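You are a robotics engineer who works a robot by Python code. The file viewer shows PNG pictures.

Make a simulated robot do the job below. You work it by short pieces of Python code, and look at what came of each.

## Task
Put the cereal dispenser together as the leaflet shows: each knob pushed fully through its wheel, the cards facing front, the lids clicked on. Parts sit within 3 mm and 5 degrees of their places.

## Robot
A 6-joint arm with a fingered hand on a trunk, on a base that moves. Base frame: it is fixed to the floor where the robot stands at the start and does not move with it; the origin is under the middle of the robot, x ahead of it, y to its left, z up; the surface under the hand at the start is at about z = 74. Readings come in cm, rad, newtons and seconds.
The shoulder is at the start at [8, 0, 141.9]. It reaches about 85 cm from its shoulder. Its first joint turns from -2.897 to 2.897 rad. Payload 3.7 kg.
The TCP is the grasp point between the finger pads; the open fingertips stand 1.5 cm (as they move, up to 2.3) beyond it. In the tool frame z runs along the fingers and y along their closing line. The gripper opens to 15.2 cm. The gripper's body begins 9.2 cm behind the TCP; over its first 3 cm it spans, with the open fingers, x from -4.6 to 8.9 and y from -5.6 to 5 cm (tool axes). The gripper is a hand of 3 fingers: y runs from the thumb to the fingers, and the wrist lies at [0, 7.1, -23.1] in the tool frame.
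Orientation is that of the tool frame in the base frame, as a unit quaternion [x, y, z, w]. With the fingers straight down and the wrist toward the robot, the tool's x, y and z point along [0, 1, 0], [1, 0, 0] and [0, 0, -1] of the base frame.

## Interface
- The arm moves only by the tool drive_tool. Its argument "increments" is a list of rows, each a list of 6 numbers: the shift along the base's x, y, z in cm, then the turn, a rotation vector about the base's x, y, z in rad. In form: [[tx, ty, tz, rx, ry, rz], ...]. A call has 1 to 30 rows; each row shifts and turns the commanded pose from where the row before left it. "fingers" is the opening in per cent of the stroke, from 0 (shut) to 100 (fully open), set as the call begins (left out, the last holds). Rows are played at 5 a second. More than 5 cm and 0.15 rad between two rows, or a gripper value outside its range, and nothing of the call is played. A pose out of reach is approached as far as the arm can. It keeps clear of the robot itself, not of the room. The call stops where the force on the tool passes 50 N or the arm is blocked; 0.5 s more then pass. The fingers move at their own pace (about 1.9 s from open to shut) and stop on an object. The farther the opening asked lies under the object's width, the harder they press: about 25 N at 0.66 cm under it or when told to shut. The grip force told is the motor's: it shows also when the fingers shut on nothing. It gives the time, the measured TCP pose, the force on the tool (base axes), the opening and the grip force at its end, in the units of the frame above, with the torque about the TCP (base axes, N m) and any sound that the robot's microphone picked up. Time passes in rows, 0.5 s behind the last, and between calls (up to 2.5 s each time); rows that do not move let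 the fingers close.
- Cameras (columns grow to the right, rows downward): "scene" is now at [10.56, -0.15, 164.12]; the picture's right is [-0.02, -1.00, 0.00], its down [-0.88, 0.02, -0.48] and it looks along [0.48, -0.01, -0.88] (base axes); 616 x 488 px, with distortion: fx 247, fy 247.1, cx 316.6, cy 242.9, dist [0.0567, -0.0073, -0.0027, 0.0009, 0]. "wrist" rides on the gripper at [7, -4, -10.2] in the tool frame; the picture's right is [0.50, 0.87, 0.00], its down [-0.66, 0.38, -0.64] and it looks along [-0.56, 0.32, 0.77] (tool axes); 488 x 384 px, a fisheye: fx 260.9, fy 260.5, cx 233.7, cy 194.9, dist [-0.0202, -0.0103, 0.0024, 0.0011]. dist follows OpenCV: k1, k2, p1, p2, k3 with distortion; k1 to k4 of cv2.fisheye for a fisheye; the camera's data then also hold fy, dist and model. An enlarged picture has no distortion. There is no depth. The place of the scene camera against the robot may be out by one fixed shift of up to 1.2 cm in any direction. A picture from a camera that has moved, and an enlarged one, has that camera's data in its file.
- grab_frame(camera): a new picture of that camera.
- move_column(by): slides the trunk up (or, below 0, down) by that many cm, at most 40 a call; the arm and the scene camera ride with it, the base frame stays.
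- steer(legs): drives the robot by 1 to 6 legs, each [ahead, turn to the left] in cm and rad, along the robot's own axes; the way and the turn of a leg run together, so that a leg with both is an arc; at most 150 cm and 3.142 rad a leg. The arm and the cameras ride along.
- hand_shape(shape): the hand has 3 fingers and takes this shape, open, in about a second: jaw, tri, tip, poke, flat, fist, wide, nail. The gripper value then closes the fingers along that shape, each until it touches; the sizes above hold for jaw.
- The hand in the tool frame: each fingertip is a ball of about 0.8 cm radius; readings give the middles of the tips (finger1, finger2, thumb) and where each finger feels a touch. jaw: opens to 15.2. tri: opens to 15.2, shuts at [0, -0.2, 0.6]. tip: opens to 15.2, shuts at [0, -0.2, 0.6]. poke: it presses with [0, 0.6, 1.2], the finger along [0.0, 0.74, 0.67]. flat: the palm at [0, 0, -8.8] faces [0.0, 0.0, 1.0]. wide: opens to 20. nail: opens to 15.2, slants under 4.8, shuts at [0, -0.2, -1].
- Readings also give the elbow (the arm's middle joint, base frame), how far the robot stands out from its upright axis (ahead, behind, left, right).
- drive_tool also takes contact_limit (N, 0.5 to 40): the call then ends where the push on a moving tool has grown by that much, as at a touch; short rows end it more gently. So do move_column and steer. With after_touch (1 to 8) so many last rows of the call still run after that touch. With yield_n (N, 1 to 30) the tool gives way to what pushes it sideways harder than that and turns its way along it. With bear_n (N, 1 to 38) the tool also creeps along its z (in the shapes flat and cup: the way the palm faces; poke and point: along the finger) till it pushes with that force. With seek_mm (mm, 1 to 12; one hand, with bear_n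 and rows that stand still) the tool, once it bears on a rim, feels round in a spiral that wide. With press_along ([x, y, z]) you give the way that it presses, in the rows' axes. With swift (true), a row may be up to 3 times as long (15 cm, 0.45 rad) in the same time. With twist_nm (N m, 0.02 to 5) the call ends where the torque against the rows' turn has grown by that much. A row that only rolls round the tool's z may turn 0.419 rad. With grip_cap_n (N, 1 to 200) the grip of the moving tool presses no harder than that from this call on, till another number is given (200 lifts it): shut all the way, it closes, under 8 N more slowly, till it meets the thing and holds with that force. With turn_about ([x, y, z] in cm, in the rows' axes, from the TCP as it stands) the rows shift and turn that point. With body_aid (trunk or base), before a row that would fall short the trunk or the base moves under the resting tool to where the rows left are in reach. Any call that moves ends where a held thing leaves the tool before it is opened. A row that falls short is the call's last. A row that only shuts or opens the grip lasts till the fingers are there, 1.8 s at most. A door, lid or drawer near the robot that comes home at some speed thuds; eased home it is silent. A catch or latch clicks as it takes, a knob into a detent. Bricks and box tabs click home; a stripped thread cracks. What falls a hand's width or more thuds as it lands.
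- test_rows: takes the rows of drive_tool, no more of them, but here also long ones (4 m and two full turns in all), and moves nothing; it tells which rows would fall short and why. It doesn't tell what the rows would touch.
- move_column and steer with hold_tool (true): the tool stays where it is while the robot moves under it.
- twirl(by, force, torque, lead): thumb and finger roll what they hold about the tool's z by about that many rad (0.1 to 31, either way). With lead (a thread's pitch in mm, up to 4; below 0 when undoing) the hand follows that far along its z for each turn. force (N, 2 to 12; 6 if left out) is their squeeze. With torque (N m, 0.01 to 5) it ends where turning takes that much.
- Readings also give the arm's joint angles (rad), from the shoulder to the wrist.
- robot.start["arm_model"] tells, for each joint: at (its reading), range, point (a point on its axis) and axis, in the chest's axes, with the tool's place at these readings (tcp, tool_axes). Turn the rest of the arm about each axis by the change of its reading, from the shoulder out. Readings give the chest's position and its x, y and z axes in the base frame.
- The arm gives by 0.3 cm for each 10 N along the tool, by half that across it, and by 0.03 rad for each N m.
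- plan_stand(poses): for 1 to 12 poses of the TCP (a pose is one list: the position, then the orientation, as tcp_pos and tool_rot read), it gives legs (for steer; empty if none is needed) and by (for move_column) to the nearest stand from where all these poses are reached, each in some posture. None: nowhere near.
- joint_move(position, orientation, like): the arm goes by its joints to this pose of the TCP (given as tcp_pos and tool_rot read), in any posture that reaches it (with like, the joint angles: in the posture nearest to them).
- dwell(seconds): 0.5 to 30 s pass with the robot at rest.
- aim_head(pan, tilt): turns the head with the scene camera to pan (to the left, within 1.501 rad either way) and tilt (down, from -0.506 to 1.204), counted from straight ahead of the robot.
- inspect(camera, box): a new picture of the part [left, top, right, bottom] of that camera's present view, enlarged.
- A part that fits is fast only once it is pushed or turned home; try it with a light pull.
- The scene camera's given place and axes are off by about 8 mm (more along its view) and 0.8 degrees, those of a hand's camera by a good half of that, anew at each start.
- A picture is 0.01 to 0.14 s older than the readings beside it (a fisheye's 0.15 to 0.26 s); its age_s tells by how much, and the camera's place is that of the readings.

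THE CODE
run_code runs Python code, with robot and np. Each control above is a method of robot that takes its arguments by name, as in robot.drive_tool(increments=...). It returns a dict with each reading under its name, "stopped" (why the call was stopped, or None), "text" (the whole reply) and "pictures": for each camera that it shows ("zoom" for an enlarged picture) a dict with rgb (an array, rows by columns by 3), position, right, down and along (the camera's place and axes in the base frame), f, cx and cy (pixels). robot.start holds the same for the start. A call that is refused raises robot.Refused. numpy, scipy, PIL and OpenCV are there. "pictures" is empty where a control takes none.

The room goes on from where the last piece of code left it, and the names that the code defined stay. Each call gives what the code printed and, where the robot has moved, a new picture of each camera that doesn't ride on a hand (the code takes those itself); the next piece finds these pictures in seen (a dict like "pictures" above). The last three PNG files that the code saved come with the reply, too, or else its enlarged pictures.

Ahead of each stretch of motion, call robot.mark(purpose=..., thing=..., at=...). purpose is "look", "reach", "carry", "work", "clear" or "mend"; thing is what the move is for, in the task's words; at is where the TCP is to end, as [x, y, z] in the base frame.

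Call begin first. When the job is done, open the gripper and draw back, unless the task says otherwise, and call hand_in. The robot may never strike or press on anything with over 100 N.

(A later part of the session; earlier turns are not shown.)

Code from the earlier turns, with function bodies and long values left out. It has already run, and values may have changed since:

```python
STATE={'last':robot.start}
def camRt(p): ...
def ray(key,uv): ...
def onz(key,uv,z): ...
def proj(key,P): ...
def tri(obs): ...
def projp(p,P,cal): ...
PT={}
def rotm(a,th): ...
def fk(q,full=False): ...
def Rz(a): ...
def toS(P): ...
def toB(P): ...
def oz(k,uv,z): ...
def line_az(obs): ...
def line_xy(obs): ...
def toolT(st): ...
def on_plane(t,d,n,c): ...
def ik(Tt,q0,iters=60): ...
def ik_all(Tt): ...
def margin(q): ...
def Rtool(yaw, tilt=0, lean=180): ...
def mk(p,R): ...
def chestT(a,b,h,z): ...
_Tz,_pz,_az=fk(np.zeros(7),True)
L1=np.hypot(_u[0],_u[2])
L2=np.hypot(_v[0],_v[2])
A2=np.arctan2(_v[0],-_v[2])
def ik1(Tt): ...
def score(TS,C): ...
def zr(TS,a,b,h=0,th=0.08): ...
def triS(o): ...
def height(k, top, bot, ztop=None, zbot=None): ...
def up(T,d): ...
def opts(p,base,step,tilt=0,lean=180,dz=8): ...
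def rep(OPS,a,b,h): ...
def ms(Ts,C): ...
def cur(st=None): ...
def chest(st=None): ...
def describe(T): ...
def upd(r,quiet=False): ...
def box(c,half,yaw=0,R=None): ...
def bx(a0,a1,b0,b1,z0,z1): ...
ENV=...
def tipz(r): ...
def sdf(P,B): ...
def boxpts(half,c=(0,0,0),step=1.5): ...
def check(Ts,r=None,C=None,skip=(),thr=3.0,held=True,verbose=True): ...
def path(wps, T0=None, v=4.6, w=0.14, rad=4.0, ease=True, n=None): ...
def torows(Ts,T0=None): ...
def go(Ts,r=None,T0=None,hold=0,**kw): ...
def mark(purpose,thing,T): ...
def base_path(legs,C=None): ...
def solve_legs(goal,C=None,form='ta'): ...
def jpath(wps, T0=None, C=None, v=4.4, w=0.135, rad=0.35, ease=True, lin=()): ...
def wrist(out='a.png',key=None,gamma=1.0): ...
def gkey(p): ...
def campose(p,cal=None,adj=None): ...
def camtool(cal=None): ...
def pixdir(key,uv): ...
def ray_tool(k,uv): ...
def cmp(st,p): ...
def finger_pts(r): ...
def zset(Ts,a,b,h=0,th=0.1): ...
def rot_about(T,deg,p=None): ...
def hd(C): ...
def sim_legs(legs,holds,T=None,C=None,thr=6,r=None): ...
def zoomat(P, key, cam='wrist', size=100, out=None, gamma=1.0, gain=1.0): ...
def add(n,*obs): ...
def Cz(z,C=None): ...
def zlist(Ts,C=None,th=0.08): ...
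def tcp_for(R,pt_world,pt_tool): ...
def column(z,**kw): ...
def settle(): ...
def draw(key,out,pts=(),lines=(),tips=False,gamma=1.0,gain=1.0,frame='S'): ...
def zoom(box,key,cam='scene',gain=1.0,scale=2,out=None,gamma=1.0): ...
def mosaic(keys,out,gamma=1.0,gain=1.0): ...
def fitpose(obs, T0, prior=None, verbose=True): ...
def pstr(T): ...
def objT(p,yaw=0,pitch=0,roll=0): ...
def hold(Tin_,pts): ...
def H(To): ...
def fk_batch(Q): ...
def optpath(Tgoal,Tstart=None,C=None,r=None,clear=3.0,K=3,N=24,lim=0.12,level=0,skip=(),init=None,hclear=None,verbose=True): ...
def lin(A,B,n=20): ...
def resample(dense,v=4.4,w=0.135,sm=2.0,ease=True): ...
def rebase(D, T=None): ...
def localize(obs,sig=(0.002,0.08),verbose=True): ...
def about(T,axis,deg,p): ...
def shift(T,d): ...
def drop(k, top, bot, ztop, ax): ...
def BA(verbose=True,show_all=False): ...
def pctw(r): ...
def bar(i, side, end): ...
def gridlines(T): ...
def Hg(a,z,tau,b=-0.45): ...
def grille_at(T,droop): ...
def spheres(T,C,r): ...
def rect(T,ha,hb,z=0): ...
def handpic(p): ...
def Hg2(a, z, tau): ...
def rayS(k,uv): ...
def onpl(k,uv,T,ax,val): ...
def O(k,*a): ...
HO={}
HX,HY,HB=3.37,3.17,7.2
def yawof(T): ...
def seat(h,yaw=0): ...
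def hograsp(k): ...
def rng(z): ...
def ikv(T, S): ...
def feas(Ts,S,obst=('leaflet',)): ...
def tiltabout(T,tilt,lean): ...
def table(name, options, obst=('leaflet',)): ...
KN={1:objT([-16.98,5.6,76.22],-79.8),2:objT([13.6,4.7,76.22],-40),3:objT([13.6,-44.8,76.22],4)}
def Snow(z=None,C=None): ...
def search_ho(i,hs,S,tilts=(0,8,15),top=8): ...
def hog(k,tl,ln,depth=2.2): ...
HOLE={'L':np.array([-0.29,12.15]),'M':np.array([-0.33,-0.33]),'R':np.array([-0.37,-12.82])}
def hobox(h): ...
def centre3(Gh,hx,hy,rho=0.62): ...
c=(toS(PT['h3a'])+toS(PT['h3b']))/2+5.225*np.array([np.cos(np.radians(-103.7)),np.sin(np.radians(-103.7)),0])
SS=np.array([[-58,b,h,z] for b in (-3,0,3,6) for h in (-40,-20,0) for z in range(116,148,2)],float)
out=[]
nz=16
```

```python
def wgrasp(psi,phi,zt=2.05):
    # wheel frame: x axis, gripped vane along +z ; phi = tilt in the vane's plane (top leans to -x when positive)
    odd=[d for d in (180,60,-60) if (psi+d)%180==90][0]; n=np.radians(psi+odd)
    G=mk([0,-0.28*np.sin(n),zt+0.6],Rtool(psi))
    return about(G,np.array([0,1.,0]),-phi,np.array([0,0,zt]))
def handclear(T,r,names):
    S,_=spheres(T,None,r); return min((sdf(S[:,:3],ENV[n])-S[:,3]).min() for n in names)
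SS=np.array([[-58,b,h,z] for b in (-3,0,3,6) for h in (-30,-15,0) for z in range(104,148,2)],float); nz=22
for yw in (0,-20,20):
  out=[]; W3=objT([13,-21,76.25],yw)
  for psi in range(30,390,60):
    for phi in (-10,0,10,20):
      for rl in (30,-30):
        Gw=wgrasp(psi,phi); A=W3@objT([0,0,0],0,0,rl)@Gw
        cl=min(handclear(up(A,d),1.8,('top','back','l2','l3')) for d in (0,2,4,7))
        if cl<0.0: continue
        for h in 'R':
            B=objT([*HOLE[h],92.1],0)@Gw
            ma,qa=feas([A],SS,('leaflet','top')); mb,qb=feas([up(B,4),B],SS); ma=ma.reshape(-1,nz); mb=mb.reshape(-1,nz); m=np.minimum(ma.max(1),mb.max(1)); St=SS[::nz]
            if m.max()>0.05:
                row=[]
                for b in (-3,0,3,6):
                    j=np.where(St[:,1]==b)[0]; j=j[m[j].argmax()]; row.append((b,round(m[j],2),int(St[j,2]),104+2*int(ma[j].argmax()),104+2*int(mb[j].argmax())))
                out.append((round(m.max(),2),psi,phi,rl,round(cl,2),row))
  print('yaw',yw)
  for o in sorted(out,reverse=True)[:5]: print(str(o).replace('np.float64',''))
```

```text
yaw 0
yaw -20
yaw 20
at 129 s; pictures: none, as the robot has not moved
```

```python
W3=objT([13,-21,76.25],0)
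for psi in range(30,390,60):
    for phi in (0,15):
      for rl in (30,-30):
        Gw=wgrasp(psi,phi); A=W3@objT([0,0,0],0,0,rl)@Gw
        cl={n:round(min(handclear(up(A,d),1.8,(n,)) for d in (0,2,4,7)),1) for n in ('top','back','l2','l3')}
        ma,qa=feas([A],SS,()); ma2,_=feas([A],SS,('leaflet',)); ma3,_=feas([A],SS,('leaflet','top'))
        print(psi,phi,rl,describe(A),cl,ma.max().round(2),ma2.max().round(2),ma3.max().round(2),SS[ma3.argmax()])
```

```text
30 0 30 p=[ 13.   -22.57  78.4 ] psi=30.0 tilt=30.0 lean=-90 {'top': np.float64(2.5), 'back': np.float64(3.0), 'l2': np.float64(4.3), 'l3': np.float64(-0.3)} -1.35 -1.35 -1.35 [-58.  -3. -15. 104.]
30 0 -30 p=[ 13.   -19.92  78.68] psi=30.0 tilt=30.0 lean=90 {'top': np.float64(-2.2), 'back': np.float64(-2.6), 'l2': np.float64(-0.8), 'l3': np.float64(2.7)} -0.88 -0.88 -0.88 [-58.  -3.   0. 104.]
30 15 30 p=[ 12.84 -22.56  78.39] psi=26.0 tilt=33.2 lean=-118 {'top': np.float64(0.5), 'back': np.float64(0.9), 'l2': np.float64(4.3), 'l3': np.float64(-0.5)} -0.77 -0.77 -0.77 [-58.  -3. -15. 104.]
30 15 -30 p=[ 12.84 -19.93  78.67] psi=34.0 tilt=33.2 lean=118 {'top': np.float64(-2.2), 'back': np.float64(-2.4), 'l2': np.float64(-0.8), 'l3': np.float64(2.9)} -0.24 -0.24 -0.24 [-58.  -3.   0. 104.]
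90 0 30 p=[ 13.   -22.08  78.68] psi=90.0 tilt=30.0 lean=-90 {'top': np.float64(0.1), 'back': np.float64(0.1), 'l2': np.float64(4.7), 'l3': np.float64(-1.0)} -0.64 -0.64 -0.64 [-58.  -3. -15. 104.]
90 0 -30 p=[ 13.   -19.43  78.4 ] psi=90.0 tilt=30.0 lean=90 {'top': np.float64(-0.6), 'back': np.float64(-0.6), 'l2': np.float64(0.5), 'l3': np.float64(2.9)} -0.3 -0.3 -0.3 [-58.  -3.   0. 104.]
90 15 30 p=[ 12.84 -22.07  78.67] psi=86.0 tilt=33.2 lean=-118 {'top': np.float64(-0.6), 'back': np.float64(-0.8), 'l2': np.float64(4.4), 'l3': np.float64(-0.9)} -0.06 -0.11 -0.11 [-58.  -3. -15. 110.]
90 15 -30 p=[ 12.84 -19.44  78.39] psi=94.0 tilt=33.2 lean=118 {'top': np.float64(-1.5), 'back': np.float64(-1.5), 'l2': np.float64(0.7), 'l3': np.float64(3.0)} 0.3 0.29 0.09 [-58.  -3. -15. 110.]
150 0 30 p=[ 13.   -22.57  78.4 ] psi=150.0 tilt=30.0 lean=-90 {'top': np.float64(3.7), 'back': np.float64(3.5), 'l2': np.float64(4.3), 'l3': np.float64(-0.3)} -0.22 -0.24 -0.24 [-58.  -3. -30. 106.]
150 0 -30 p=[ 13.   -19.92  78.68] psi=150.0 tilt=30.0 lean=90 {'top': np.float64(-0.6), 'back': np.float64(-0.6), 'l2': np.float64(-0.8), 'l3': np.float64(2.7)} 0.25 0.2 0.19 [-58.   3. -15. 108.]
150 15 30 p=[ 12.84 -22.56  78.39] psi=146.0 tilt=33.2 lean=-118 {'top': np.float64(2.6), 'back': np.float64(2.6), 'l2': np.float64(4.3), 'l3': np.float64(-0.5)} 0.27 -0.08 -0.08 [-58.  -3. -30. 120.]
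150 15 -30 p=[ 12.84 -19.93  78.67] psi=154.0 tilt=33.2 lean=118 {'top': np.float64(-1.4), 'back': np.float64(-1.8), 'l2': np.float64(-0.8), 'l3': np.float64(2.9)} 0.45 0.26 0.13 [-58.   3.   0. 118.]
210 0 30 p=[ 13.   -22.08  78.68] psi=-150.0 tilt=30.0 lean=-90 {'top': np.float64(0.1), 'back': np.float64(0.1), 'l2': np.float64(4.7), 'l3': np.float64(-1.0)} -0.48 -0.48 -0.48 [-58.  -3. -30. 104.]
210 0 -30 p=[ 13.   -19.43  78.4 ] psi=-150.0 tilt=30.0 lean=90 {'top': np.float64(-0.6), 'back': np.float64(-0.6), 'l2': np.float64(0.5), 'l3': np.float64(2.9)} 0.31 0.12 0.12 [-58.   6.   0. 104.]
210 15 30 p=[ 12.84 -22.07  78.67] psi=-154.0 tilt=33.2 lean=-118 {'top': np.float64(-0.6), 'back': np.float64(-0.8), 'l2': np.float64(4.4), 'l3': np.float64(-0.9)} 0.07 -0.26 -0.26 [-58.  -3. -15. 116.]
210 15 -30 p=[ 12.84 -19.44  78.39] psi=-146.0 tilt=33.2 lean=118 {'top': np.float64(-1.4), 'back': np.float64(-1.8), 'l2': np.float64(0.7), 'l3': np.float64(3.0)} 0.76 0.12 0.11 [-58.   6.   0. 104.]
270 0 30 p=[ 13.   -22.57  78.4 ] psi=-90.0 tilt=30.0 lean=-90 {'top': np.float64(3.7), 'back': np.float64(3.5), 'l2': np.float64(4.3), 'l3': np.float64(-0.3)} -1.2 -1.2 -1.2 [-58.  -3. -30. 104.]
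270 0 -30 p=[ 13.   -19.92  78.68] psi=-90.0 tilt=30.0 lean=90 {'top': np.float64(-0.6), 'back': np.float64(-0.6), 'l2': np.float64(-0.8), 'l3': np.float64(2.7)} -0.33 -0.33 -0.33 [-58.  -3. -15. 104.]
270 15 30 p=[ 12.84 -22.56  78.39] psi=-94.0 tilt=33.2 lean=-118 {'top': np.float64(2.6), 'back': np.float64(2.6), 'l2': np.float64(4.3), 'l3': np.float64(-0.5)} -0.66 -0.66 -0.66 [-58.  -3. -30. 104.]
270 15 -30 p=[ 12.84 -19.93  78.67] psi=-86.0 tilt=33.2 lean=118 {'top': np.float64(-1.4), 'back': np.float64(-1.5), 'l2': np.float64(-0.8), 'l3': np.float64(2.9)} 0.23 -0.0 -0.0 [-58.   0. -30. 116.]
330 0 30 p=[ 13.   -22.08  78.68] psi=-30.0 tilt=30.0 lean=-90 {'top': np.float64(0.1), 'back': np.float64(0.1), 'l2': np.float64(4.7), 'l3': np.float64(-1.0)} -1.58 -1.58 -1.58 [-58.  -3. -30. 104.]
330 0 -30 p=[ 13.   -19.43  78.4 ] psi=-30.0 tilt=30.0 lean=90 {'top': np.float64(-0.6), 'back': np.float64(-0.6), 'l2': np.float64(0.5), 'l3': np.float64(2.9)} -0.9 -0.9 -0.9 [-58.  -3.   0. 104.]
330 15 30 p=[ 12.84 -22.07  78.67] psi=-34.0 tilt=33.2 lean=-118 {'top': np.float64(-0.6), 'back': np.float64(-0.8), 'l2': np.float64(4.4), 'l3': np.float64(-0.9)} -1.02 -1.02 -1.02 [-58.  -3. -30. 104.]
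330 15 -30 p=[ 12.84 -19.44  78.39] psi=-26.0 tilt=33.2 lean=118 {'top': np.float64(-1.5), 'back': np.float64(-1.8), 'l2': np.float64(0.7), 'l3': np.float64(3.0)} -0.26 -0.26 -0.26 [-58.  -3.   0. 104.]
at 129 s; pictures: none, as the robot has not moved
```

```python
zoom([400,0,616,260],'floorR','scene',out='a.png',gamma=0.7,scale=2)
zoom([400,200,616,488],'floorR2','scene',out='b.png',gamma=0.7,scale=2)
```

```text
at 129 s; pictures: a.png, b.png
```

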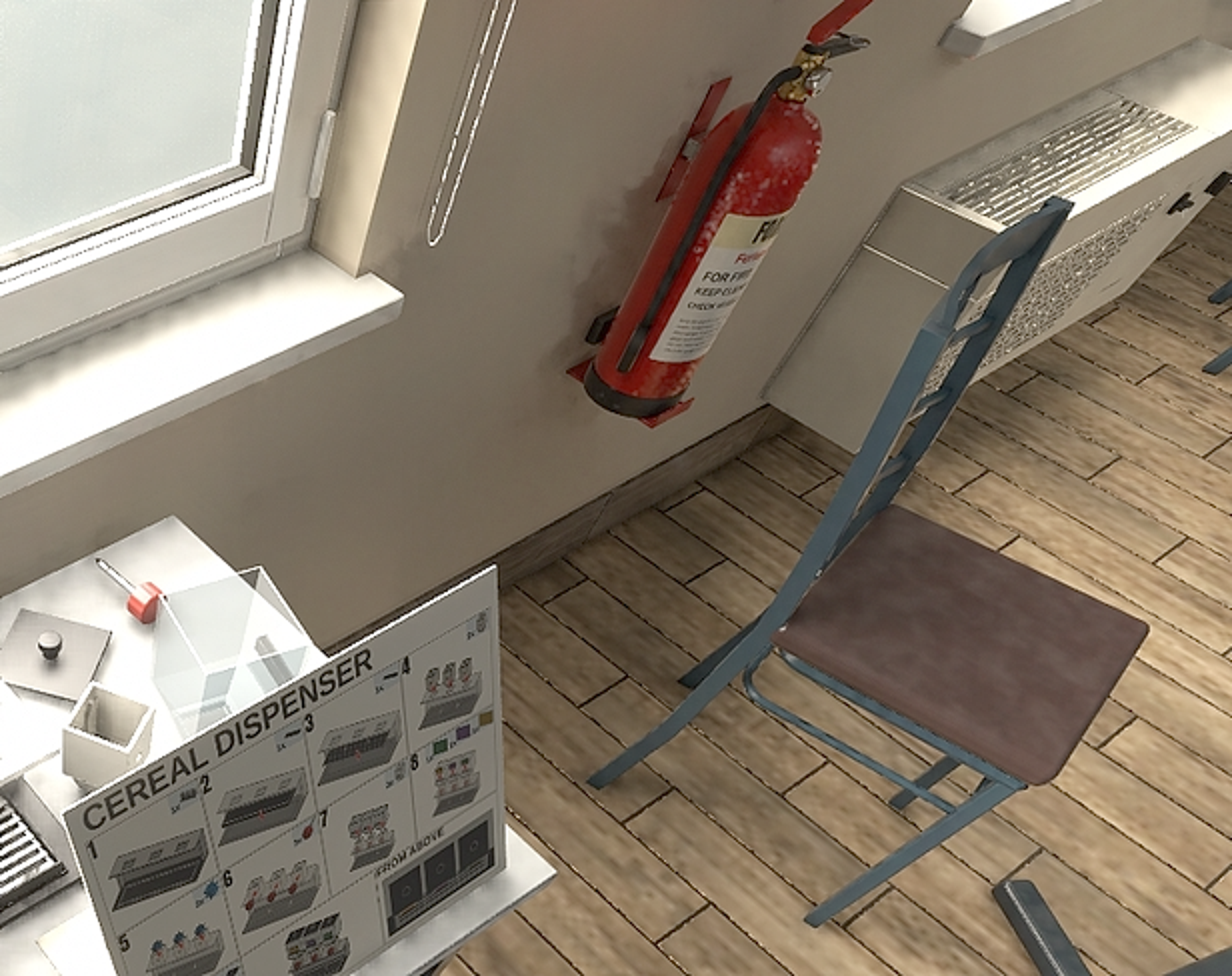

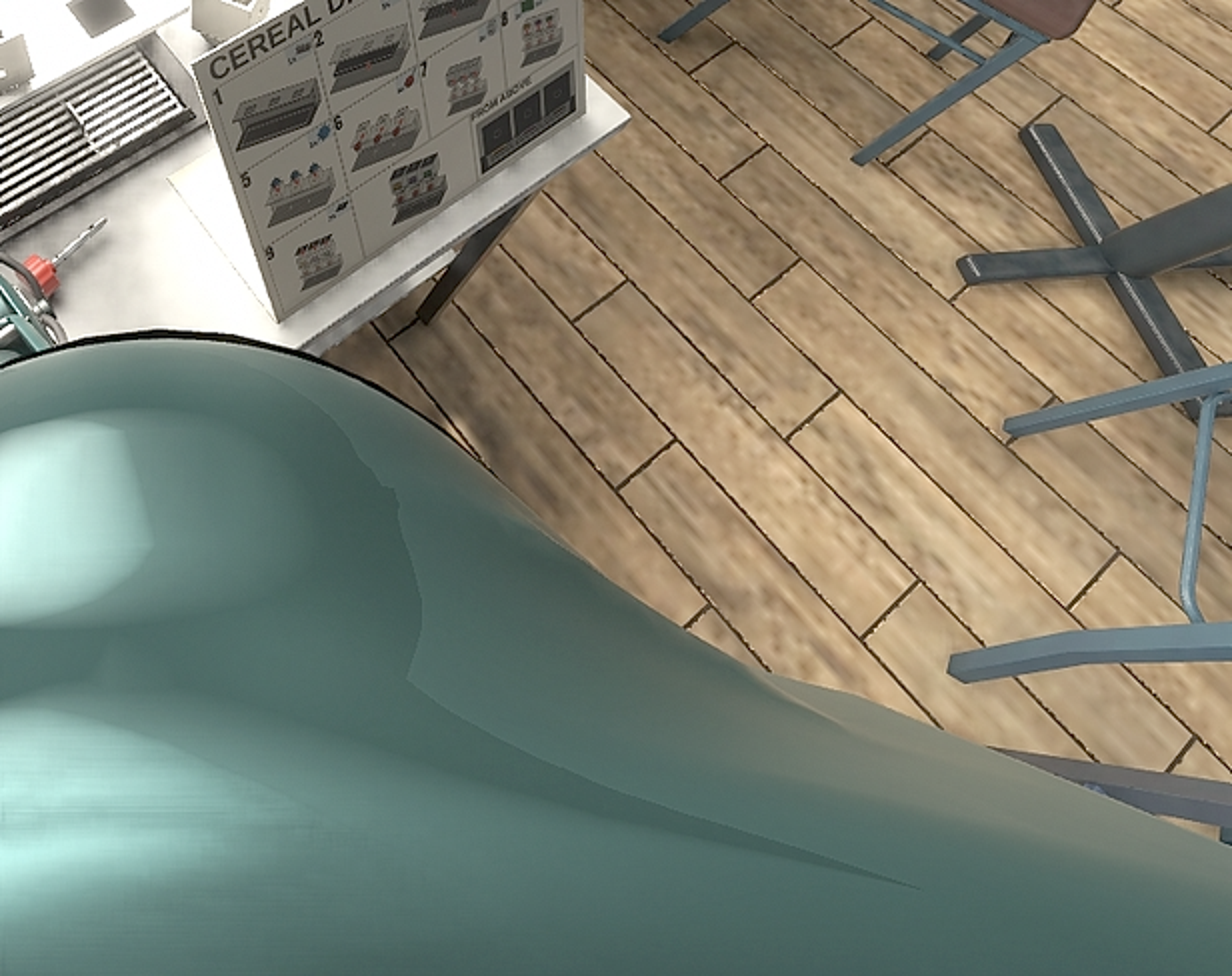

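```python
for n,k,uv in [('chair rear near','floorR',(595,788)),('chair rear far','floorR',(685,688)),('chair front near','floorR',(812,925)),('chair front far','floorR',(897,808)),('wall foot','floorR',(520,592)),('wall foot2','floorR',(780,430)),('tableleg','floorR2',(422,325)),('star1','floorR2',(962,280)),('star2','floorR2',(1030,135)),('ch2a','floorR2',(1008,435)),('ch2b','floorR2',(955,682)),('far','floorR2',(1000,748))]:
    print(n,oz(k,uv,0).round(1))
for z in (88,92,96): print('chair top',z,oz('floorR',(930,325),z).round(1),oz('floorR',(1055,198),z).round(1))
print('seat',[oz('floorR',uv,46).round(1) for uv in[(775,635),(1040,785),(1148,628),(890,505)]])
print('shelf corner',[oz('floorR2',(455,252),z).round(1) for z in (15,20,25,30)])
```

```text
chair rear near [ -15.5 -138.8    0. ]
chair rear far [  -8.9 -173.7    0. ]
chair front near [ -57.7 -147.3    0. ]
chair front far [ -51.2 -182.5    0. ]
wall foot [  29.5 -166.3    0. ]
wall foot2 [  32.  -260.1    0. ]
tableleg [-33.5 -52.6   0. ]
star1 [ -83.8 -142.     0. ]
star2 [ -73.2 -181.9    0. ]
ch2a [-104.8 -122.8    0. ]
ch2b [-121.1  -82.2    0. ]
far [-129.8  -80.1    0. ]
chair top 88 [ -11.8 -138.2   88. ] [  -4.7 -176.6   88. ]
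chair top 92 [ -14.  -129.5   92. ] [  -7.3 -165.7   92. ]
chair top 96 [ -16.2 -120.8   96. ] [  -9.9 -154.7   96. ]
seat [array([ -21.6, -139. ,   46. ]), array([ -59.3, -145.1,   46. ]), array([ -52.3, -186. ,   46. ]), array([ -14.2, -178.9,   46. ])]
shelf corner [array([-28.5, -60. ,  15. ]), array([-29.2, -57.5,  20. ]), array([-30., -55.,  25.]), array([-30.7, -52.5,  30. ])]
at 129 s; pictures: none, as the robot has not moved
```

```python
Tup=up(cur(),7); Cn=Cz(139.3); h0=hd(chest())
legs=[[0,float(np.radians(-90-h0))],[float(chest()[1,3]-3),0],[0,float(np.radians(85))]]
print(legs)
T_,C_=sim_legs(legs,[1,1,1],T=Tup,C=Cn,r=5.4)
Gh,rg=hog(2,11,100,2.0); Gh,rc=centre3(Gh,HX,HY); A=HO[3]@Gh; B=seat('R')@Gh
print(rc,describe(A),describe(B))
Dn=optpath(up(A,8),T_,C_,r=5.3,clear=2.5)+lin(up(A,8),A)[1:]
res=check(resample(Dn),r=rc+0.85,C=C_); res=check([up(B,5),up(B,2),B],r=rc+0.85,C=C_)
print(zlist([A,up(A,4),B,up(B,4)],C_))
for z in (136,138,140): print(z,feas([A],Snow(z,C_))[0],feas([B,up(B,4)],Snow(z,C_))[0])
```

```text
[[0, -1.000682555758434], [12.964042801230601, 0], [0, 1.4835298641951802]]
n=30 min margin 0.28 at 28 q=[-0.539  0.549  0.     1.556 -0.587 -1.729 -1.911] maxjump 0.17 end q=[-0.367  0.535  0.     1.583 -0.578 -1.728 -1.935] clear: {'HM': (5.47, 'fing2', 29), 'HL': (3.3, 'fing0', 0)}
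end p=[-0.13 12.11 99.41] psi=119.3 tilt=12.6 lean=-134 [-57.931   3.    139.296] -5.0000012099147
4.455710491524681 p=[ -3.07 -27.62  82.77] psi=89.4 tilt=11.0 lean=129 p=[ -0.85 -12.7   92.9 ] psi=59.8 tilt=11.0 lean=100
n=13 min margin 0.11 at 12 q=[ 0.329  0.678  0.     0.615 -0.889 -0.997 -1.538] maxjump 0.19 end q=[ 0.329  0.678  0.     0.615 -0.889 -0.997 -1.538] clear: {'HL': (2.85, 'fing0', 0), 'HM': (2.39, 'fing1', 4), 'top': (2.18, 'fing1', 12), 'h3': (0.7, 'fing2', 12), 'ho3': (0.52, 'fing2', 11), 'back': (2.44, 'fing1', 12)}
n=3 min margin 0.04 at 0 q=[ 0.002  0.752  0.     1.056 -0.886 -1.965 -1.381] maxjump 0.10 end q=[ 0.002  0.749  0.     0.871 -0.837 -1.843 -1.23 ] clear: {'HM': (2.27, 'fing0', 2)}
[]
136 [0.068] [-0.005]
138 [0.139] [0.035]
140 [0.066] [0.08]
at 129 s; pictures: none, as the robot has not moved
```

```python
bsl=(0,3,6,9,12,16); SS=np.array([[-58,b,h,z] for b in bsl for h in (-45,-33,-15,0,15) for z in range(116,148,1)],float); nz=32
out=[]
for k in (2,):
    for tl in (5,8,11,14,18):
        for ln in range(60,180,10):
          for dep in (1.6,2.2):
            Gh,rg=hog(k,tl,ln,dep); Gh,rc=centre3(Gh,HX,HY); A=HO[3]@Gh; B=seat('R')@Gh
            cl=min(handclear(up(A,dz),rc+0.75,('top','h3','back','leaflet')) for dz in (0,1.5,3,4.5,6,8))
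            if cl<0.45: continue
            ma,qa=feas([A],SS); mb,qb=feas([up(B,3.8),B],SS); ma=ma.reshape(-1,nz); mb=mb.reshape(-1,nz); m=np.minimum(ma.max(1),mb.max(1)); St=SS[::nz]
            row=[]
            for b in bsl:
                j=np.where(St[:,1]==b)[0]; j=j[m[j].argmax()]; row.append((b,round(m[j],2),int(St[j,2]),116+int(ma[j].argmax()),116+int(mb[j].argmax())))
            out.append((round(m.max(),2),k,tl,ln,dep,round(cl,2),row))
for o in sorted(out,reverse=True)[:10]: print(str(o).replace('np.float64',''))
```

```text
((0.17), 2, 8, 110, 1.6, (0.46), [(0, (0.16), 15, 137, 143), (3, (0.16), 0, 137, 143), (6, (0.17), 0, 135, 142), (9, (0.16), -15, 134, 141), (12, (0.14), -33, 132, 139), (16, (0.1), -45, 128, 135)])
((0.16), 2, 14, 120, 1.6, (0.49), [(0, (0.16), 0, 142, 146), (3, (0.15), -33, 141, 144), (6, (0.14), -33, 140, 143), (9, (0.13), -15, 138, 143), (12, (0.11), -45, 136, 140), (16, (0.1), -33, 133, 139)])
((0.16), 2, 11, 110, 1.6, (0.57), [(0, (0.16), 15, 139, 143), (3, (0.15), 0, 139, 143), (6, (0.16), -15, 138, 143), (9, (0.15), -15, 136, 141), (12, (0.13), -33, 134, 139), (16, (0.1), -15, 130, 137)])
((0.16), 2, 8, 110, 2.2, (0.46), [(0, (0.14), 15, 137, 142), (3, (0.15), 0, 137, 143), (6, (0.16), -15, 136, 142), (9, (0.14), -15, 134, 140), (12, (0.13), -33, 132, 138), (16, (0.09), -45, 128, 134)])
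((0.16), 2, 8, 100, 1.6, (0.57), [(0, (0.13), 15, 137, 142), (3, (0.16), 15, 135, 141), (6, (0.16), 0, 135, 141), (9, (0.15), -15, 134, 140), (12, (0.13), -33, 132, 138), (16, (0.1), -33, 128, 135)])
((0.15), 2, 14, 110, 1.6, (0.68), [(0, (0.14), 0, 141, 145), (3, (0.15), 0, 140, 144), (6, (0.13), -15, 139, 143), (9, (0.12), -33, 138, 141), (12, (0.11), -33, 136, 140), (16, (0.1), -15, 132, 138)])
((0.15), 2, 11, 110, 2.2, (0.57), [(0, (0.15), 0, 140, 144), (3, (0.14), -15, 139, 143), (6, (0.13), -33, 138, 141), (9, (0.12), -33, 136, 140), (12, (0.11), -33, 134, 139), (16, (0.08), -45, 130, 135)])
((0.15), 2, 11, 100, 1.6, (0.72), [(0, (0.13), 15, 138, 142), (3, (0.14), 0, 138, 143), (6, (0.15), -15, 137, 142), (9, (0.13), 0, 134, 140), (12, (0.13), -15, 133, 139), (16, (0.11), -33, 130, 135)])
((0.15), 2, 8, 100, 2.2, (0.57), [(0, (0.13), 15, 137, 142), (3, (0.15), 0, 136, 142), (6, (0.14), -15, 135, 141), (9, (0.13), -33, 134, 139), (12, (0.11), -15, 131, 138), (16, (0.09), -33, 128, 134)])
((0.14), 2, 14, 120, 2.2, (0.49), [(0, (0.14), -15, 142, 145), (3, (0.14), -15, 141, 144), (6, (0.12), -45, 139, 141), (9, (0.11), -33, 138, 142), (12, (0.1), -33, 136, 140), (16, (0.08), -15, 132, 138)])
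at 129 s; pictures: none, as the robot has not moved
```

```python
zoom([130,160,320,330],'arm1','scene',gamma=0.8)
q,Dd,E,Ww=ik1(np.linalg.inv(chest())@cur()); E=(chest()@[*E,1])[:3]; Ww=(chest()@[*Ww,1])[:3]; Sh=(chest()@[*_pz[1],1])[:3]; print(Sh,E,Ww,toS(np.array(STATE['last']['elbow'])))
n=np.cross(Ww-E,[0,0,1]); n/=np.linalg.norm(n)
Ls=[(E,Ww,(255,0,0)),(Sh*0.5+E*0.5,E,(255,0,0))]+[(E+s*n,Ww+s*n,(255,255,0)) for s in(-5.5,5.5)]+[(E+s*n,Ww+s*n,(0,255,255)) for s in(-3,3)]
draw('arm1','a.png',pts=[E,Ww],lines=Ls,gamma=0.8)
print(toS(PT['leafTL']),ENV['leaflet'])
```

```text
[-51.208  11.631 132.289] [-31.133  12.988 104.509] [ -7.108  14.598 115.358] [-31.134  13.416 104.54 ]
[-18.307 -11.425 100.67 ] (array([-25.8, -32.5,  87.3]), array([ 0.5, 21.5, 15.4]), array([[ 0.869,  0.   ,  0.495],
       [ 0.   ,  1.   ,  0.   ],
       [-0.495,  0.   ,  0.869]]))
at 129 s; pictures: a.png
```

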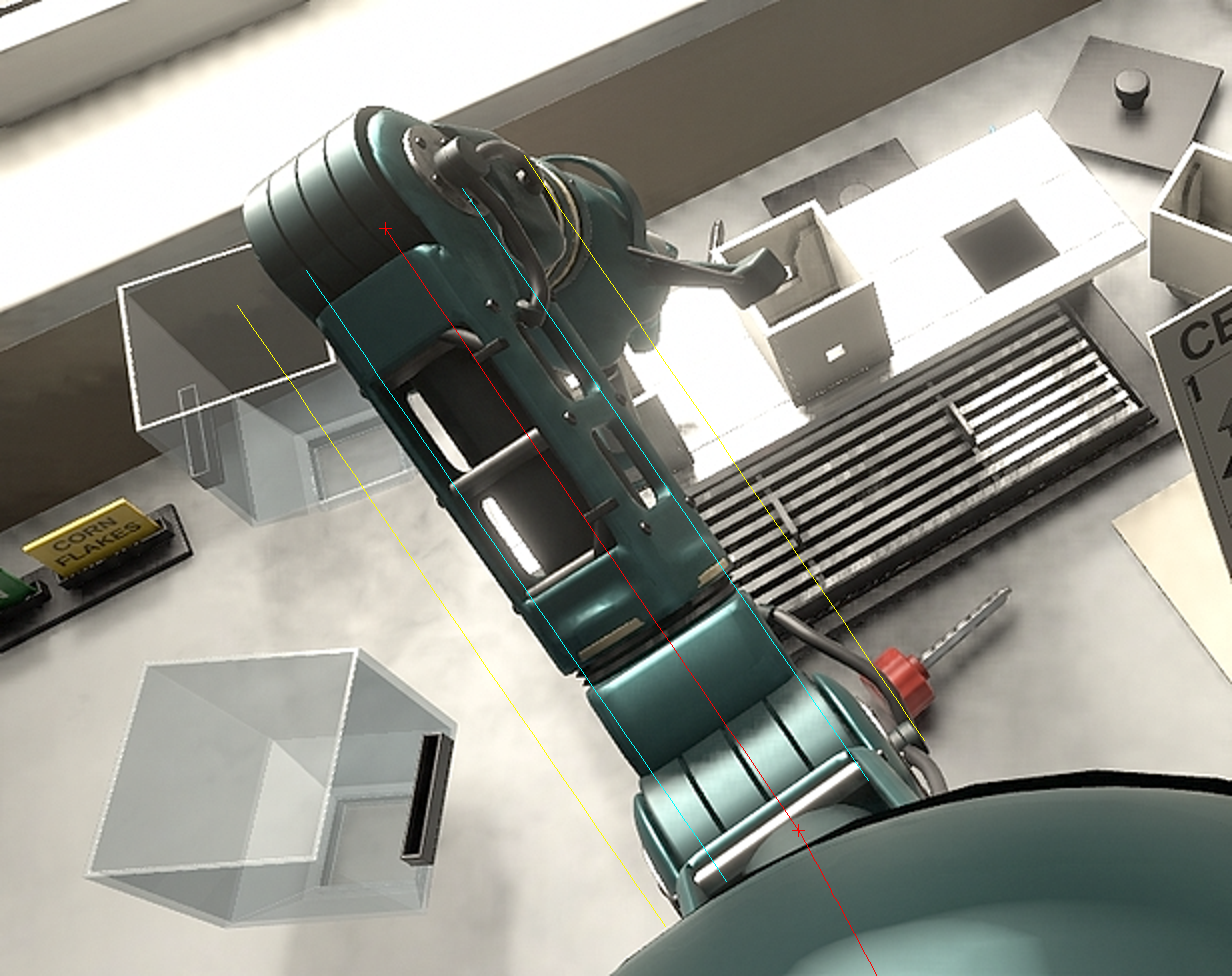

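```python
def armpts(E,W,Sh):
    # E,Sh: n x 3 ; W: 3 or n x 3 -> points (k,n,3), radii (k)
    W=np.broadcast_to(W,E.shape); d=(E-W)/L2; lat=np.cross([0,0,1.],W-Sh); lat/=np.linalg.norm(lat,axis=1)[:,None]
    dn=np.cross(d,lat); dn*=np.sign(((E-(Sh+W)/2)*dn).sum(1))[:,None]; ax=d*np.cos(A2)+dn*abs(np.sin(A2))
    u=(Sh-E)/L1; un=np.cross(u,lat); un*=np.sign(((E-(Sh+W)/2)*un).sum(1))[:,None]
    P=[W+ax*s for s in np.arange(0,24,2.5)]+[E]+[E+u*s+un*3.5*(1-s/L1) for s in np.arange(5,34,4)]
    return np.array(P),np.array([4.4]*10+[5.8]+[5.3]*8)
def feas(Ts,S,obst=('leaflet',),det=False):
    mm=np.full(len(S),9.); cc=np.full(len(S),99.)
    for T in Ts:
        m,q,E,W,Sh=ikv(T,S); X,rad=armpts(E,W,Sh)
        for n in obst:
            B=ENV[n] if isinstance(n,str) else n
            cc=np.minimum(cc,(sdf(X.reshape(-1,3),B).reshape(len(rad),-1)-rad[:,None]).min(0))
        mm=np.minimum(mm,m)
    return (mm,cc,q) if det else (np.minimum(mm,cc/15),q)
_sph0=spheres
def spheres(T,C,r):
    S,N=_sph0(T,None,r)
    if C is not None:
        q,D,E,W=ik1(np.linalg.inv(C)@T)
        if q is not None:
            f=lambda p:(C[:3,:3]@p+C[:3,3])[None]
            X,rad=armpts(f(E),f(W),f(_pz[1])); S=np.r_[S,np.c_[X[:,0],rad]]; N=N+['forearm']*10+['elbow']+['upper']*8
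    return S,N
bsl=(3,6,9,12,16); SS=np.array([[-58,b,h,z] for b in bsl for h in (-45,-33,-15,0,15) for z in range(116,148,1)],float); nz=32
for tl,ln,dep in((11,100,1.6),(14,110,1.6),(8,100,1.6),(18,110,1.6)):
    Gh,rg=hog(2,tl,ln,dep); Gh,rc=centre3(Gh,HX,HY); A=HO[3]@Gh; B=seat('R')@Gh
    m,c,q=feas([A],SS,det=True); s=np.minimum(m,c/20); mb,_=feas([up(B,3.8),B],SS); s=s.reshape(-1,nz); mb=mb.reshape(-1,nz); St=SS[::nz]
    print(tl,ln,round(handclear(A,rc+0.75,('top','h3')),2))
    for j in range(len(St)):
        if (St[j,1],St[j,2]) in((16,-33),(12,-33),(9,-15),(6,-15),(3,0)):
            i=s[j].argmax(); print('   ',St[j,1:3],'z',116+i,'m',m[j*nz+i].round(2),'clear',c[j*nz+i].round(1),'place',mb[j].max().round(2),116+mb[j].argmax())
```

```text
11 100 0.72
    [3. 0.] z 139 m 0.12 clear 2.8 place 0.14 143
    [  6. -15.] z 138 m 0.13 clear 2.5 place 0.15 142
    [  9. -15.] z 136 m 0.12 clear 2.2 place 0.17 140
    [ 12. -33.] z 134 m 0.11 clear 1.8 place 0.16 138
    [ 16. -33.] z 131 m 0.07 clear 1.7 place 0.18 135
14 110 0.68
    [3. 0.] z 140 m 0.16 clear 2.1 place 0.18 144
    [  6. -15.] z 140 m 0.11 clear 2.6 place 0.19 143
    [  9. -15.] z 138 m 0.11 clear 2.2 place 0.21 142
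    [ 12. -33.] z 136 m 0.11 clear 1.7 place 0.2 140
    [ 16. -33.] z 133 m 0.09 clear 1.4 place 0.22 137
8 100 0.57
    [3. 0.] z 137 m 0.17 clear 2.4 place 0.14 142
    [  6. -15.] z 137 m 0.11 clear 3.0 place 0.14 142
    [  9. -15.] z 135 m 0.1 clear 2.7 place 0.17 140
    [ 12. -33.] z 133 m 0.09 clear 2.3 place 0.16 138
    [ 16. -33.] z 129 m 0.07 clear 1.5 place 0.18 135
18 110 0.81
    [3. 0.] z 142 m 0.1 clear 2.0 place 0.19 144
    [  6. -15.] z 141 m 0.12 clear 1.7 place 0.19 143
    [  9. -15.] z 140 m 0.07 clear 2.0 place 0.22 142
    [ 12. -33.] z 138 m 0.09 clear 1.4 place 0.21 140
    [ 16. -33.] z 135 m 0.08 clear 1.0 place 0.25 138
at 129 s; pictures: none, as the robot has not moved
```

```python
def lidboxes(n,p,yaw):
    ENV[n]=box([p[0],p[1],74.66],[5.45,5.45,0.6],yaw); ENV[n+'k']=box([p[0],p[1],76.4],[1.1,1.1,1.2],0)
for n,p in (('l1',(17.2,13.5)),('l2',(15.9,-9.9)),('l3',(14,-32.1))): print(n,yawof(ENV[n][2])); lidboxes(n,p,yawof(ENV[n][2]))
ENV['HR']=hobox('R')
SF=np.array([[-58,b,h,z] for b in range(-38,20,4) for h in (-20,0,20) for z in range(104,148,2)],float)
def anygrasp(p,r,hand_obst,arm_obst,S,psis=range(0,360,30),tilts=(0,10,20,30,40),top=4,clmin=0.3):
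    out=[]
    for psi in psis:
        for tl in tilts:
            for ln in (range(90,271,30) if tl else [0]):
                R=Rtool(psi,tl,ln); T=mk(np.array(p)-0.6*R[:,2],R)
                cl=handclear(T,r,hand_obst)
                if cl<clmin: continue
                m,c,q=feas([T],S,arm_obst,det=True); s=np.minimum(m,c/20); j=s.argmax()
                out.append((round(s[j],2),psi,tl,ln,round(cl,1),S[j].tolist(),round(m[j],2),round(c[j],1)))
    for o in sorted(out,reverse=True)[:top]: print('  ',str(o).replace('np.float64',''))
AO=('leaflet','HM','HR','HL','top','h3','h1')
print('w3'); anygrasp([13,-21,77.3],3.2,('top','back','l2','l3','l2k','l3k','table','HR'),AO,SF)
print('k3'); anygrasp([12,-44.8,76.3],4.0,('h3','l3','l3k','table'),AO,SF,psis=(4,124,244))
print('l3'); anygrasp([14,-32.1,76.9],2.6,('h3','top','back','table'),AO,SF,tilts=(0,10,20))
print('l2'); anygrasp([15.9,-9.9,76.9],2.6,('HR','HM','top','back','table'),AO,SF,tilts=(0,10,20))
print('l1'); anygrasp([17.2,13.5,76.9],2.6,('HL','h2','top','back','table'),AO,np.r_[SF,SF+[0,28,0,0]],tilts=(0,10,20))
print('k2'); anygrasp([12.3,5.8,76.3],4.0,('HL','HM','top','back','table','l1','l1k'),AO,np.r_[SF,SF+[0,28,0,0]],psis=(-40,80,200))
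```

```text
l1 0.0
l2 0.0
l3 37.0
w3
   ((0.02), 180, 20, 90, (0.3), [-58.0, 6.0, 0.0, 112.0], (0.04), (0.3))
   ((0.01), 180, 10, 240, (0.7), [-58.0, -34.0, 0.0, 126.0], (0.01), (0.2))
   ((0.01), 150, 20, 240, (0.7), [-58.0, -18.0, -20.0, 128.0], (0.01), (0.3))
   ((0.01), 150, 10, 270, (1.3), [-58.0, -22.0, 0.0, 122.0], (0.01), (0.1))
k3
   ((0.0), 244, 20, 120, (0.7), [-58.0, -34.0, -20.0, 124.0], (0.0), (0.6))
   ((0.0), 244, 10, 150, (0.8), [-58.0, -38.0, -20.0, 122.0], (0.0), (0.2))
   ((0.0), 124, 20, 240, (0.7), [-58.0, -38.0, -20.0, 126.0], (0.0), (1.3))
   ((-0.0), 124, 10, 270, (0.8), [-58.0, -34.0, 0.0, 116.0], (-0.0), (0.7))
l3
   ((0.01), 210, 10, 150, (1.6), [-58.0, -38.0, 0.0, 126.0], (0.01), (0.1))
   ((0.01), 150, 10, 210, (1.6), [-58.0, -26.0, 0.0, 126.0], (0.01), (0.2))
   ((-0.0), 270, 20, 150, (1.6), [-58.0, -34.0, 20.0, 120.0], (0.0), (-0.0))
   ((-0.0), 240, 20, 210, (1.0), [-58.0, -30.0, 20.0, 120.0], (-0.0), (0.4))
l2
   ((0.06), 210, 20, 120, (0.6), [-58.0, 2.0, 0.0, 120.0], (0.06), (1.2))
   ((0.06), 150, 10, 210, (0.7), [-58.0, 2.0, 0.0, 118.0], (0.06), (1.3))
   ((0.06), 150, 10, 180, (0.6), [-58.0, -6.0, 20.0, 120.0], (0.06), (1.2))
   ((0.04), 240, 20, 120, (0.5), [-58.0, 2.0, 0.0, 110.0], (0.07), (0.8))
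l1
   ((0.11), 150, 10, 120, (0.6), [-58.0, 26.0, 0.0, 104.0], (0.12), (2.1))
   ((0.09), 150, 20, 150, (0.6), [-58.0, 26.0, -20.0, 120.0], (0.1), (1.9))
   ((0.09), 150, 10, 150, (0.9), [-58.0, 30.0, 0.0, 110.0], (0.1), (1.7))
   ((0.06), 120, 10, 180, (0.9), [-58.0, 22.0, 0.0, 106.0], (0.07), (1.2))
k2
at 129 s; pictures: none, as the robot has not moved
```

```python
del ENV['HR']
mark('clear','housing',up(cur(),5.4))
r=go([cur()],r=5.3)
r=upd(robot.move_column(by=5.4))
p=wrist('a.png')
zoom([0,0,170,150],'k2A','wrist',out='b.png',gamma=1.2)
Gh,rg=hog(2,11,100,1.7); Gh,rc=centre3(Gh,HX,HY); A=HO[3]@Gh; B=seat('R')@Gh
for h in (-15,-25,-33):
    S_=np.array([[-58,6,h,z] for z in (136,137,137.7,139,141,142,143)]); print(h,[x.round(2) for x in feas([A],S_,det=True)[:2]],feas([up(B,3.8),B],S_)[0].round(2))
```

```text
t=129.9 p=[-0.11 12.16 92.45] psi=119.3 tilt=12.4 lean=-133 F=[-0.1  0.7 -0.1] M=[-0.01 -0.01  0.02] w=8.96 g=0.0 stop=None
   q [-0.639, 0.527, 0.0, 1.597, -0.483, -1.646, -2.096] base [-58.   15.9 132.3] -32.6 tips [[4.47, 2.52, 0.6], [-4.48, 2.6, 0.56], [0.08, -5.38, 0.68]] ['mean force: [0.1, -1.17, 1.15]', "joints allow a turn about the tool's z of: [0.698, -0.873]", 'stops so far: 1']
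t=131.2 p=[-0.21 12.27 97.6 ] psi=119.3 tilt=12.4 lean=-133 F=[-0.   0.7  0.2] M=[0.02 0.02 0.  ] w=8.91 g=0.2 stop=None
   q [-0.639, 0.527, 0.0, 1.592, -0.483, -1.642, -2.093] base [-58.   16.  137.7] -32.7 tips [[4.57, 2.76, 0.68], [-4.58, 2.6, 0.68], [0.08, -5.38, 0.68]] ['stops so far: 1']
-15 [array([ 0.23,  0.17,  0.14,  0.06, -0.05, -0.11, -0.17]), array([1.07, 1.74, 2.27, 3.46, 5.49, 5.58, 5.67])] [0.03 0.05 0.06 0.09 0.14 0.15 0.1 ]
-25 [array([ 0.24,  0.18,  0.15,  0.07, -0.04, -0.1 , -0.17]), array([0.96, 1.63, 2.14, 3.29, 5.45, 5.54, 5.63])] [0.02 0.04 0.05 0.08 0.13 0.12 0.07]
-33 [array([ 0.23,  0.17,  0.14,  0.06, -0.05, -0.11, -0.18]), array([1.  , 1.68, 2.21, 3.41, 5.4 , 5.5 , 5.59])] [0.01 0.03 0.05 0.08 0.12 0.08 0.03]
at 131 s; pictures: scene, a.png, b.png
```

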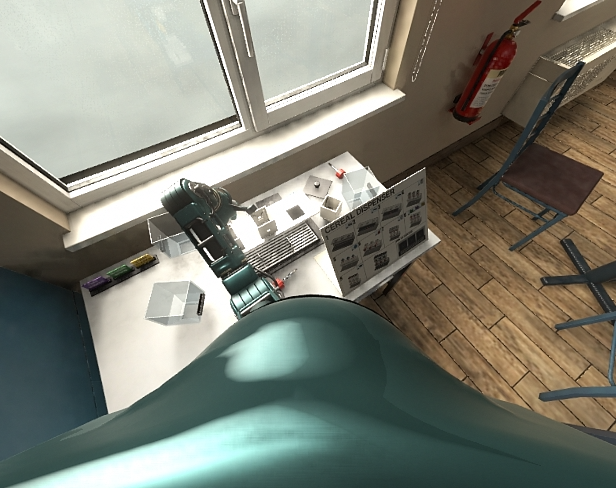

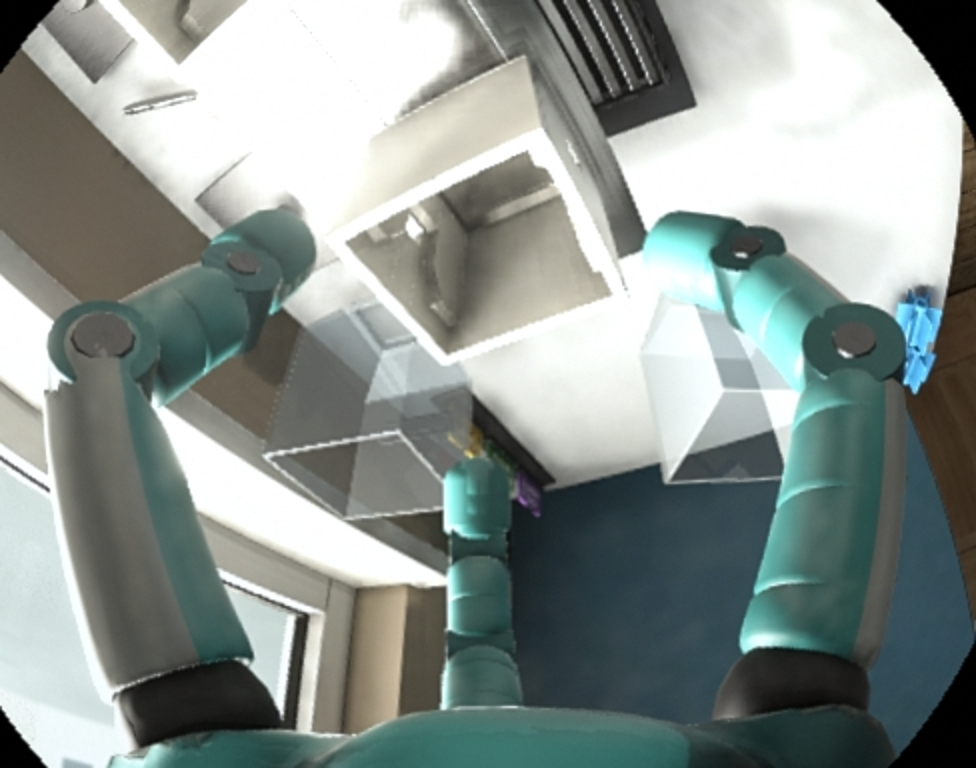

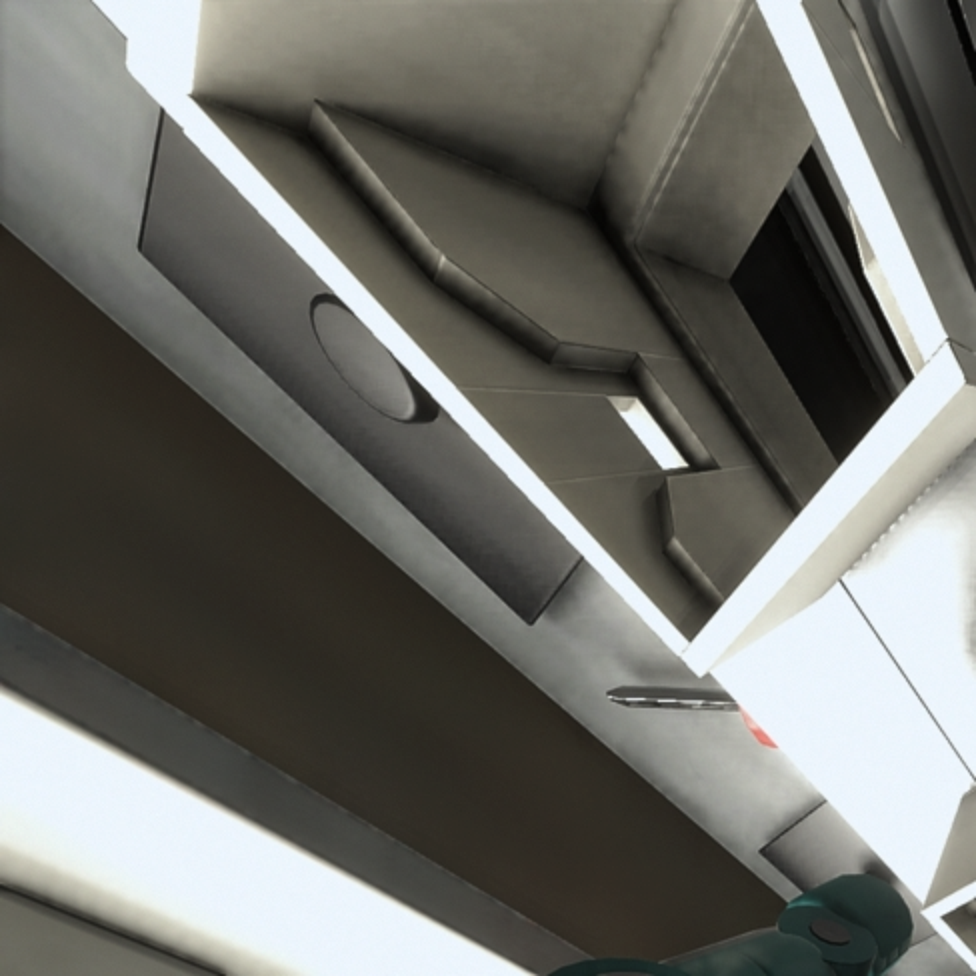

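```python
t1,t2=oz('k2A',(607,694),76.22),oz('k2A',(738,705),76.22); d=(t1-t2)/np.linalg.norm(t1-t2); print(t1,t2,np.degrees(np.arctan2(d[1],d[0])),t1-9.08*d)
for uv in [(137,247),(532,625),(760,851)]: print(oz('k2A',uv,75.25))
h0=hd(chest())
legs=[[0,float(np.radians(-90-h0))],[float(chest()[1,3]-6),0],[0,float(np.radians(72))]]
T_,C_=sim_legs(legs,[1,1,1],r=5.3)
```

```text
[20.7   -1.232 76.22 ] [15.175  2.523 76.22 ] -34.20541724601827 [13.19   3.872 76.22 ]
[ 21.067 -15.646  75.25 ]
[21.539 -4.656 75.25 ]
[22.589  8.139 75.25 ]
n=30 min margin 0.30 at 29 q=[-0.568  0.536  0.     1.572 -0.565 -1.712 -1.95 ] maxjump 0.14 end q=[-0.568  0.536  0.     1.572 -0.565 -1.712 -1.95 ] clear: {'HM': (4.59, 'fing2', 0), 'HL': (1.8, 'fing0', 29)}
end p=[-0.21 12.27 97.6 ] psi=119.3 tilt=12.4 lean=-133 [-57.968   6.    137.74 ] -17.999999980165423
at 131 s; pictures: none, as the robot has not moved
```

```python
KN[2]=objT([13.19,3.87,76.22],-34.2); ENV['k2']=box([13.19,3.87,76.2],[1.45,2.1,2.1],-34.2); ENV['k2s']=box((KN[2]@[5.3,0,0,1])[:3],[3.8,0.5,0.5],-34.2)
mark('reach','housing',A)
r=upd(robot.steer(legs=legs,hold_tool=True))
Ah=up(A,7.5)
Dn=optpath(Ah,r=5.25,clear=2.3)
Ts=resample(Dn); res=check(Ts,r=5.25)
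if res[0]>0.1 and res[1]<0.4 and min(v[0] for v in res[2].values())>1.2:
    r=go(Ts,r=rc+0.8,hold=2)
    p=wrist('a.png')
```

```text
t=152.1 p=[-0.06 11.99 97.61] psi=118.8 tilt=12.3 lean=-134 F=[ 0.2 -0.   0. ] M=[0.   0.02 0.  ] w=8.91 g=0.0 stop=None
   q [-0.552, 0.534, 0.0, 1.583, -0.569, -1.719, -1.953] base [-57.8   6.2 137.6] -17.4 tips [[4.57, 2.76, 0.68], [-4.58, 2.6, 0.68], [0.08, -5.38, 0.68]] ['stops so far: 1']
n=11 min margin 0.24 at 1 q=[-0.433  0.539  0.     1.617 -0.604 -1.768 -2.026] maxjump 0.10 end q=[ 0.138  0.623  0.     1.088 -0.738 -1.269 -1.893] clear: {'HM': (2.28, 'fing1', 4), 'HL': (2.33, 'fing0', 0), 'top': (2.94, 'fing0', 8), 'h3': (1.64, 'fing2', 10)}
t=154.8 p=[ -3.13 -27.5   90.81] psi=89.3 tilt=11.1 lean=130 F=[-0.1  0.6  0.5] M=[ 0.02 -0.03 -0.03] w=8.91 g=0.1 stop=None
   q [0.133, 0.616, 0.0, 1.107, -0.735, -1.281, -1.895] base [-57.8   6.2 137.6] -17.5 tips [[4.57, 2.76, 0.68], [-4.58, 2.6, 0.68], [0.08, -5.38, 0.68]] ['mean force: [0.2, -1.16, -0.13]', "joints allow a turn about the tool's z of: [0.873, -0.873]", 'stops so far: 1']
at 155 s; pictures: scene, a.png
```

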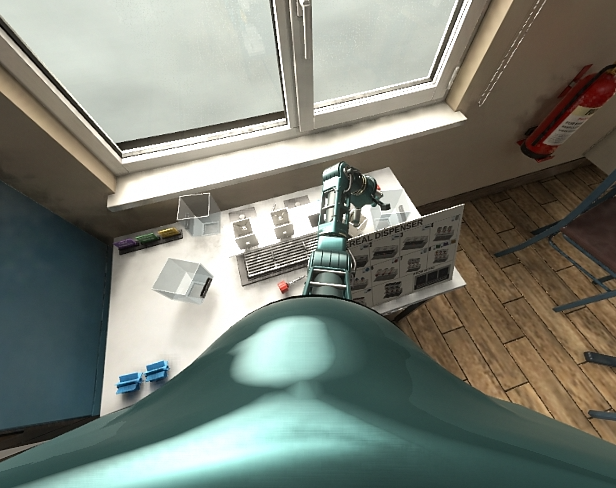

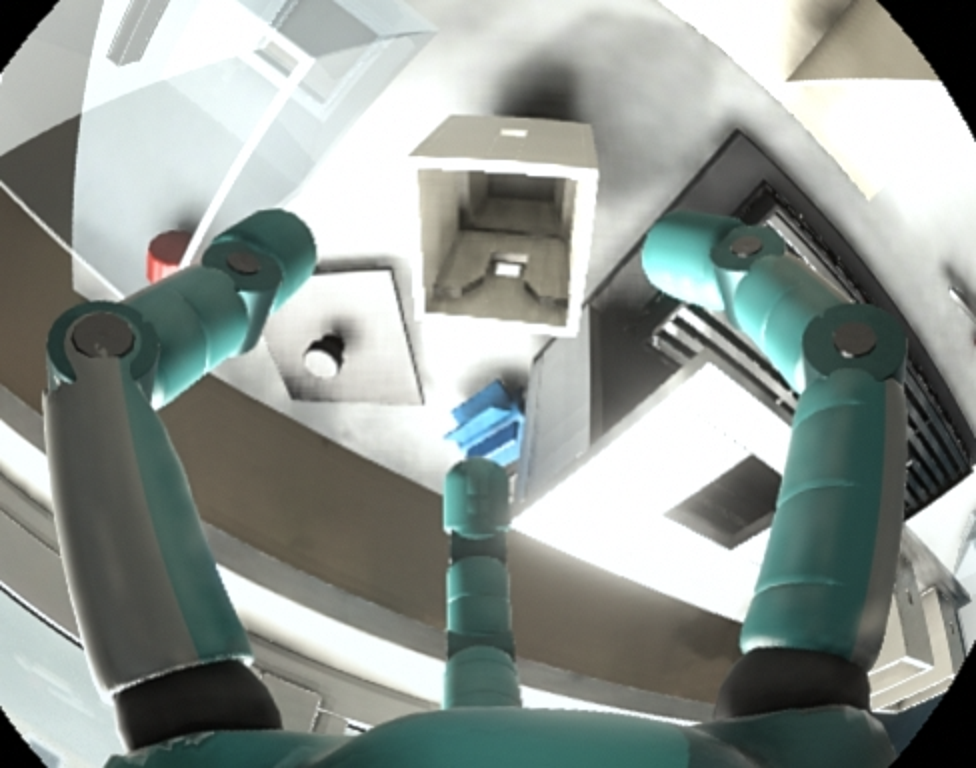

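```python
zoom([180,40,330,190],'ho3g','wrist',out='a.png',gamma=1.0)
zoom([130,125,290,265],'w3A','wrist',out='b.png',gamma=1.0)
zoom([0,0,230,170],'h3A','wrist',out='c.png',gamma=1.5)
```

```text
at 155 s; pictures: a.png, b.png, c.png
```

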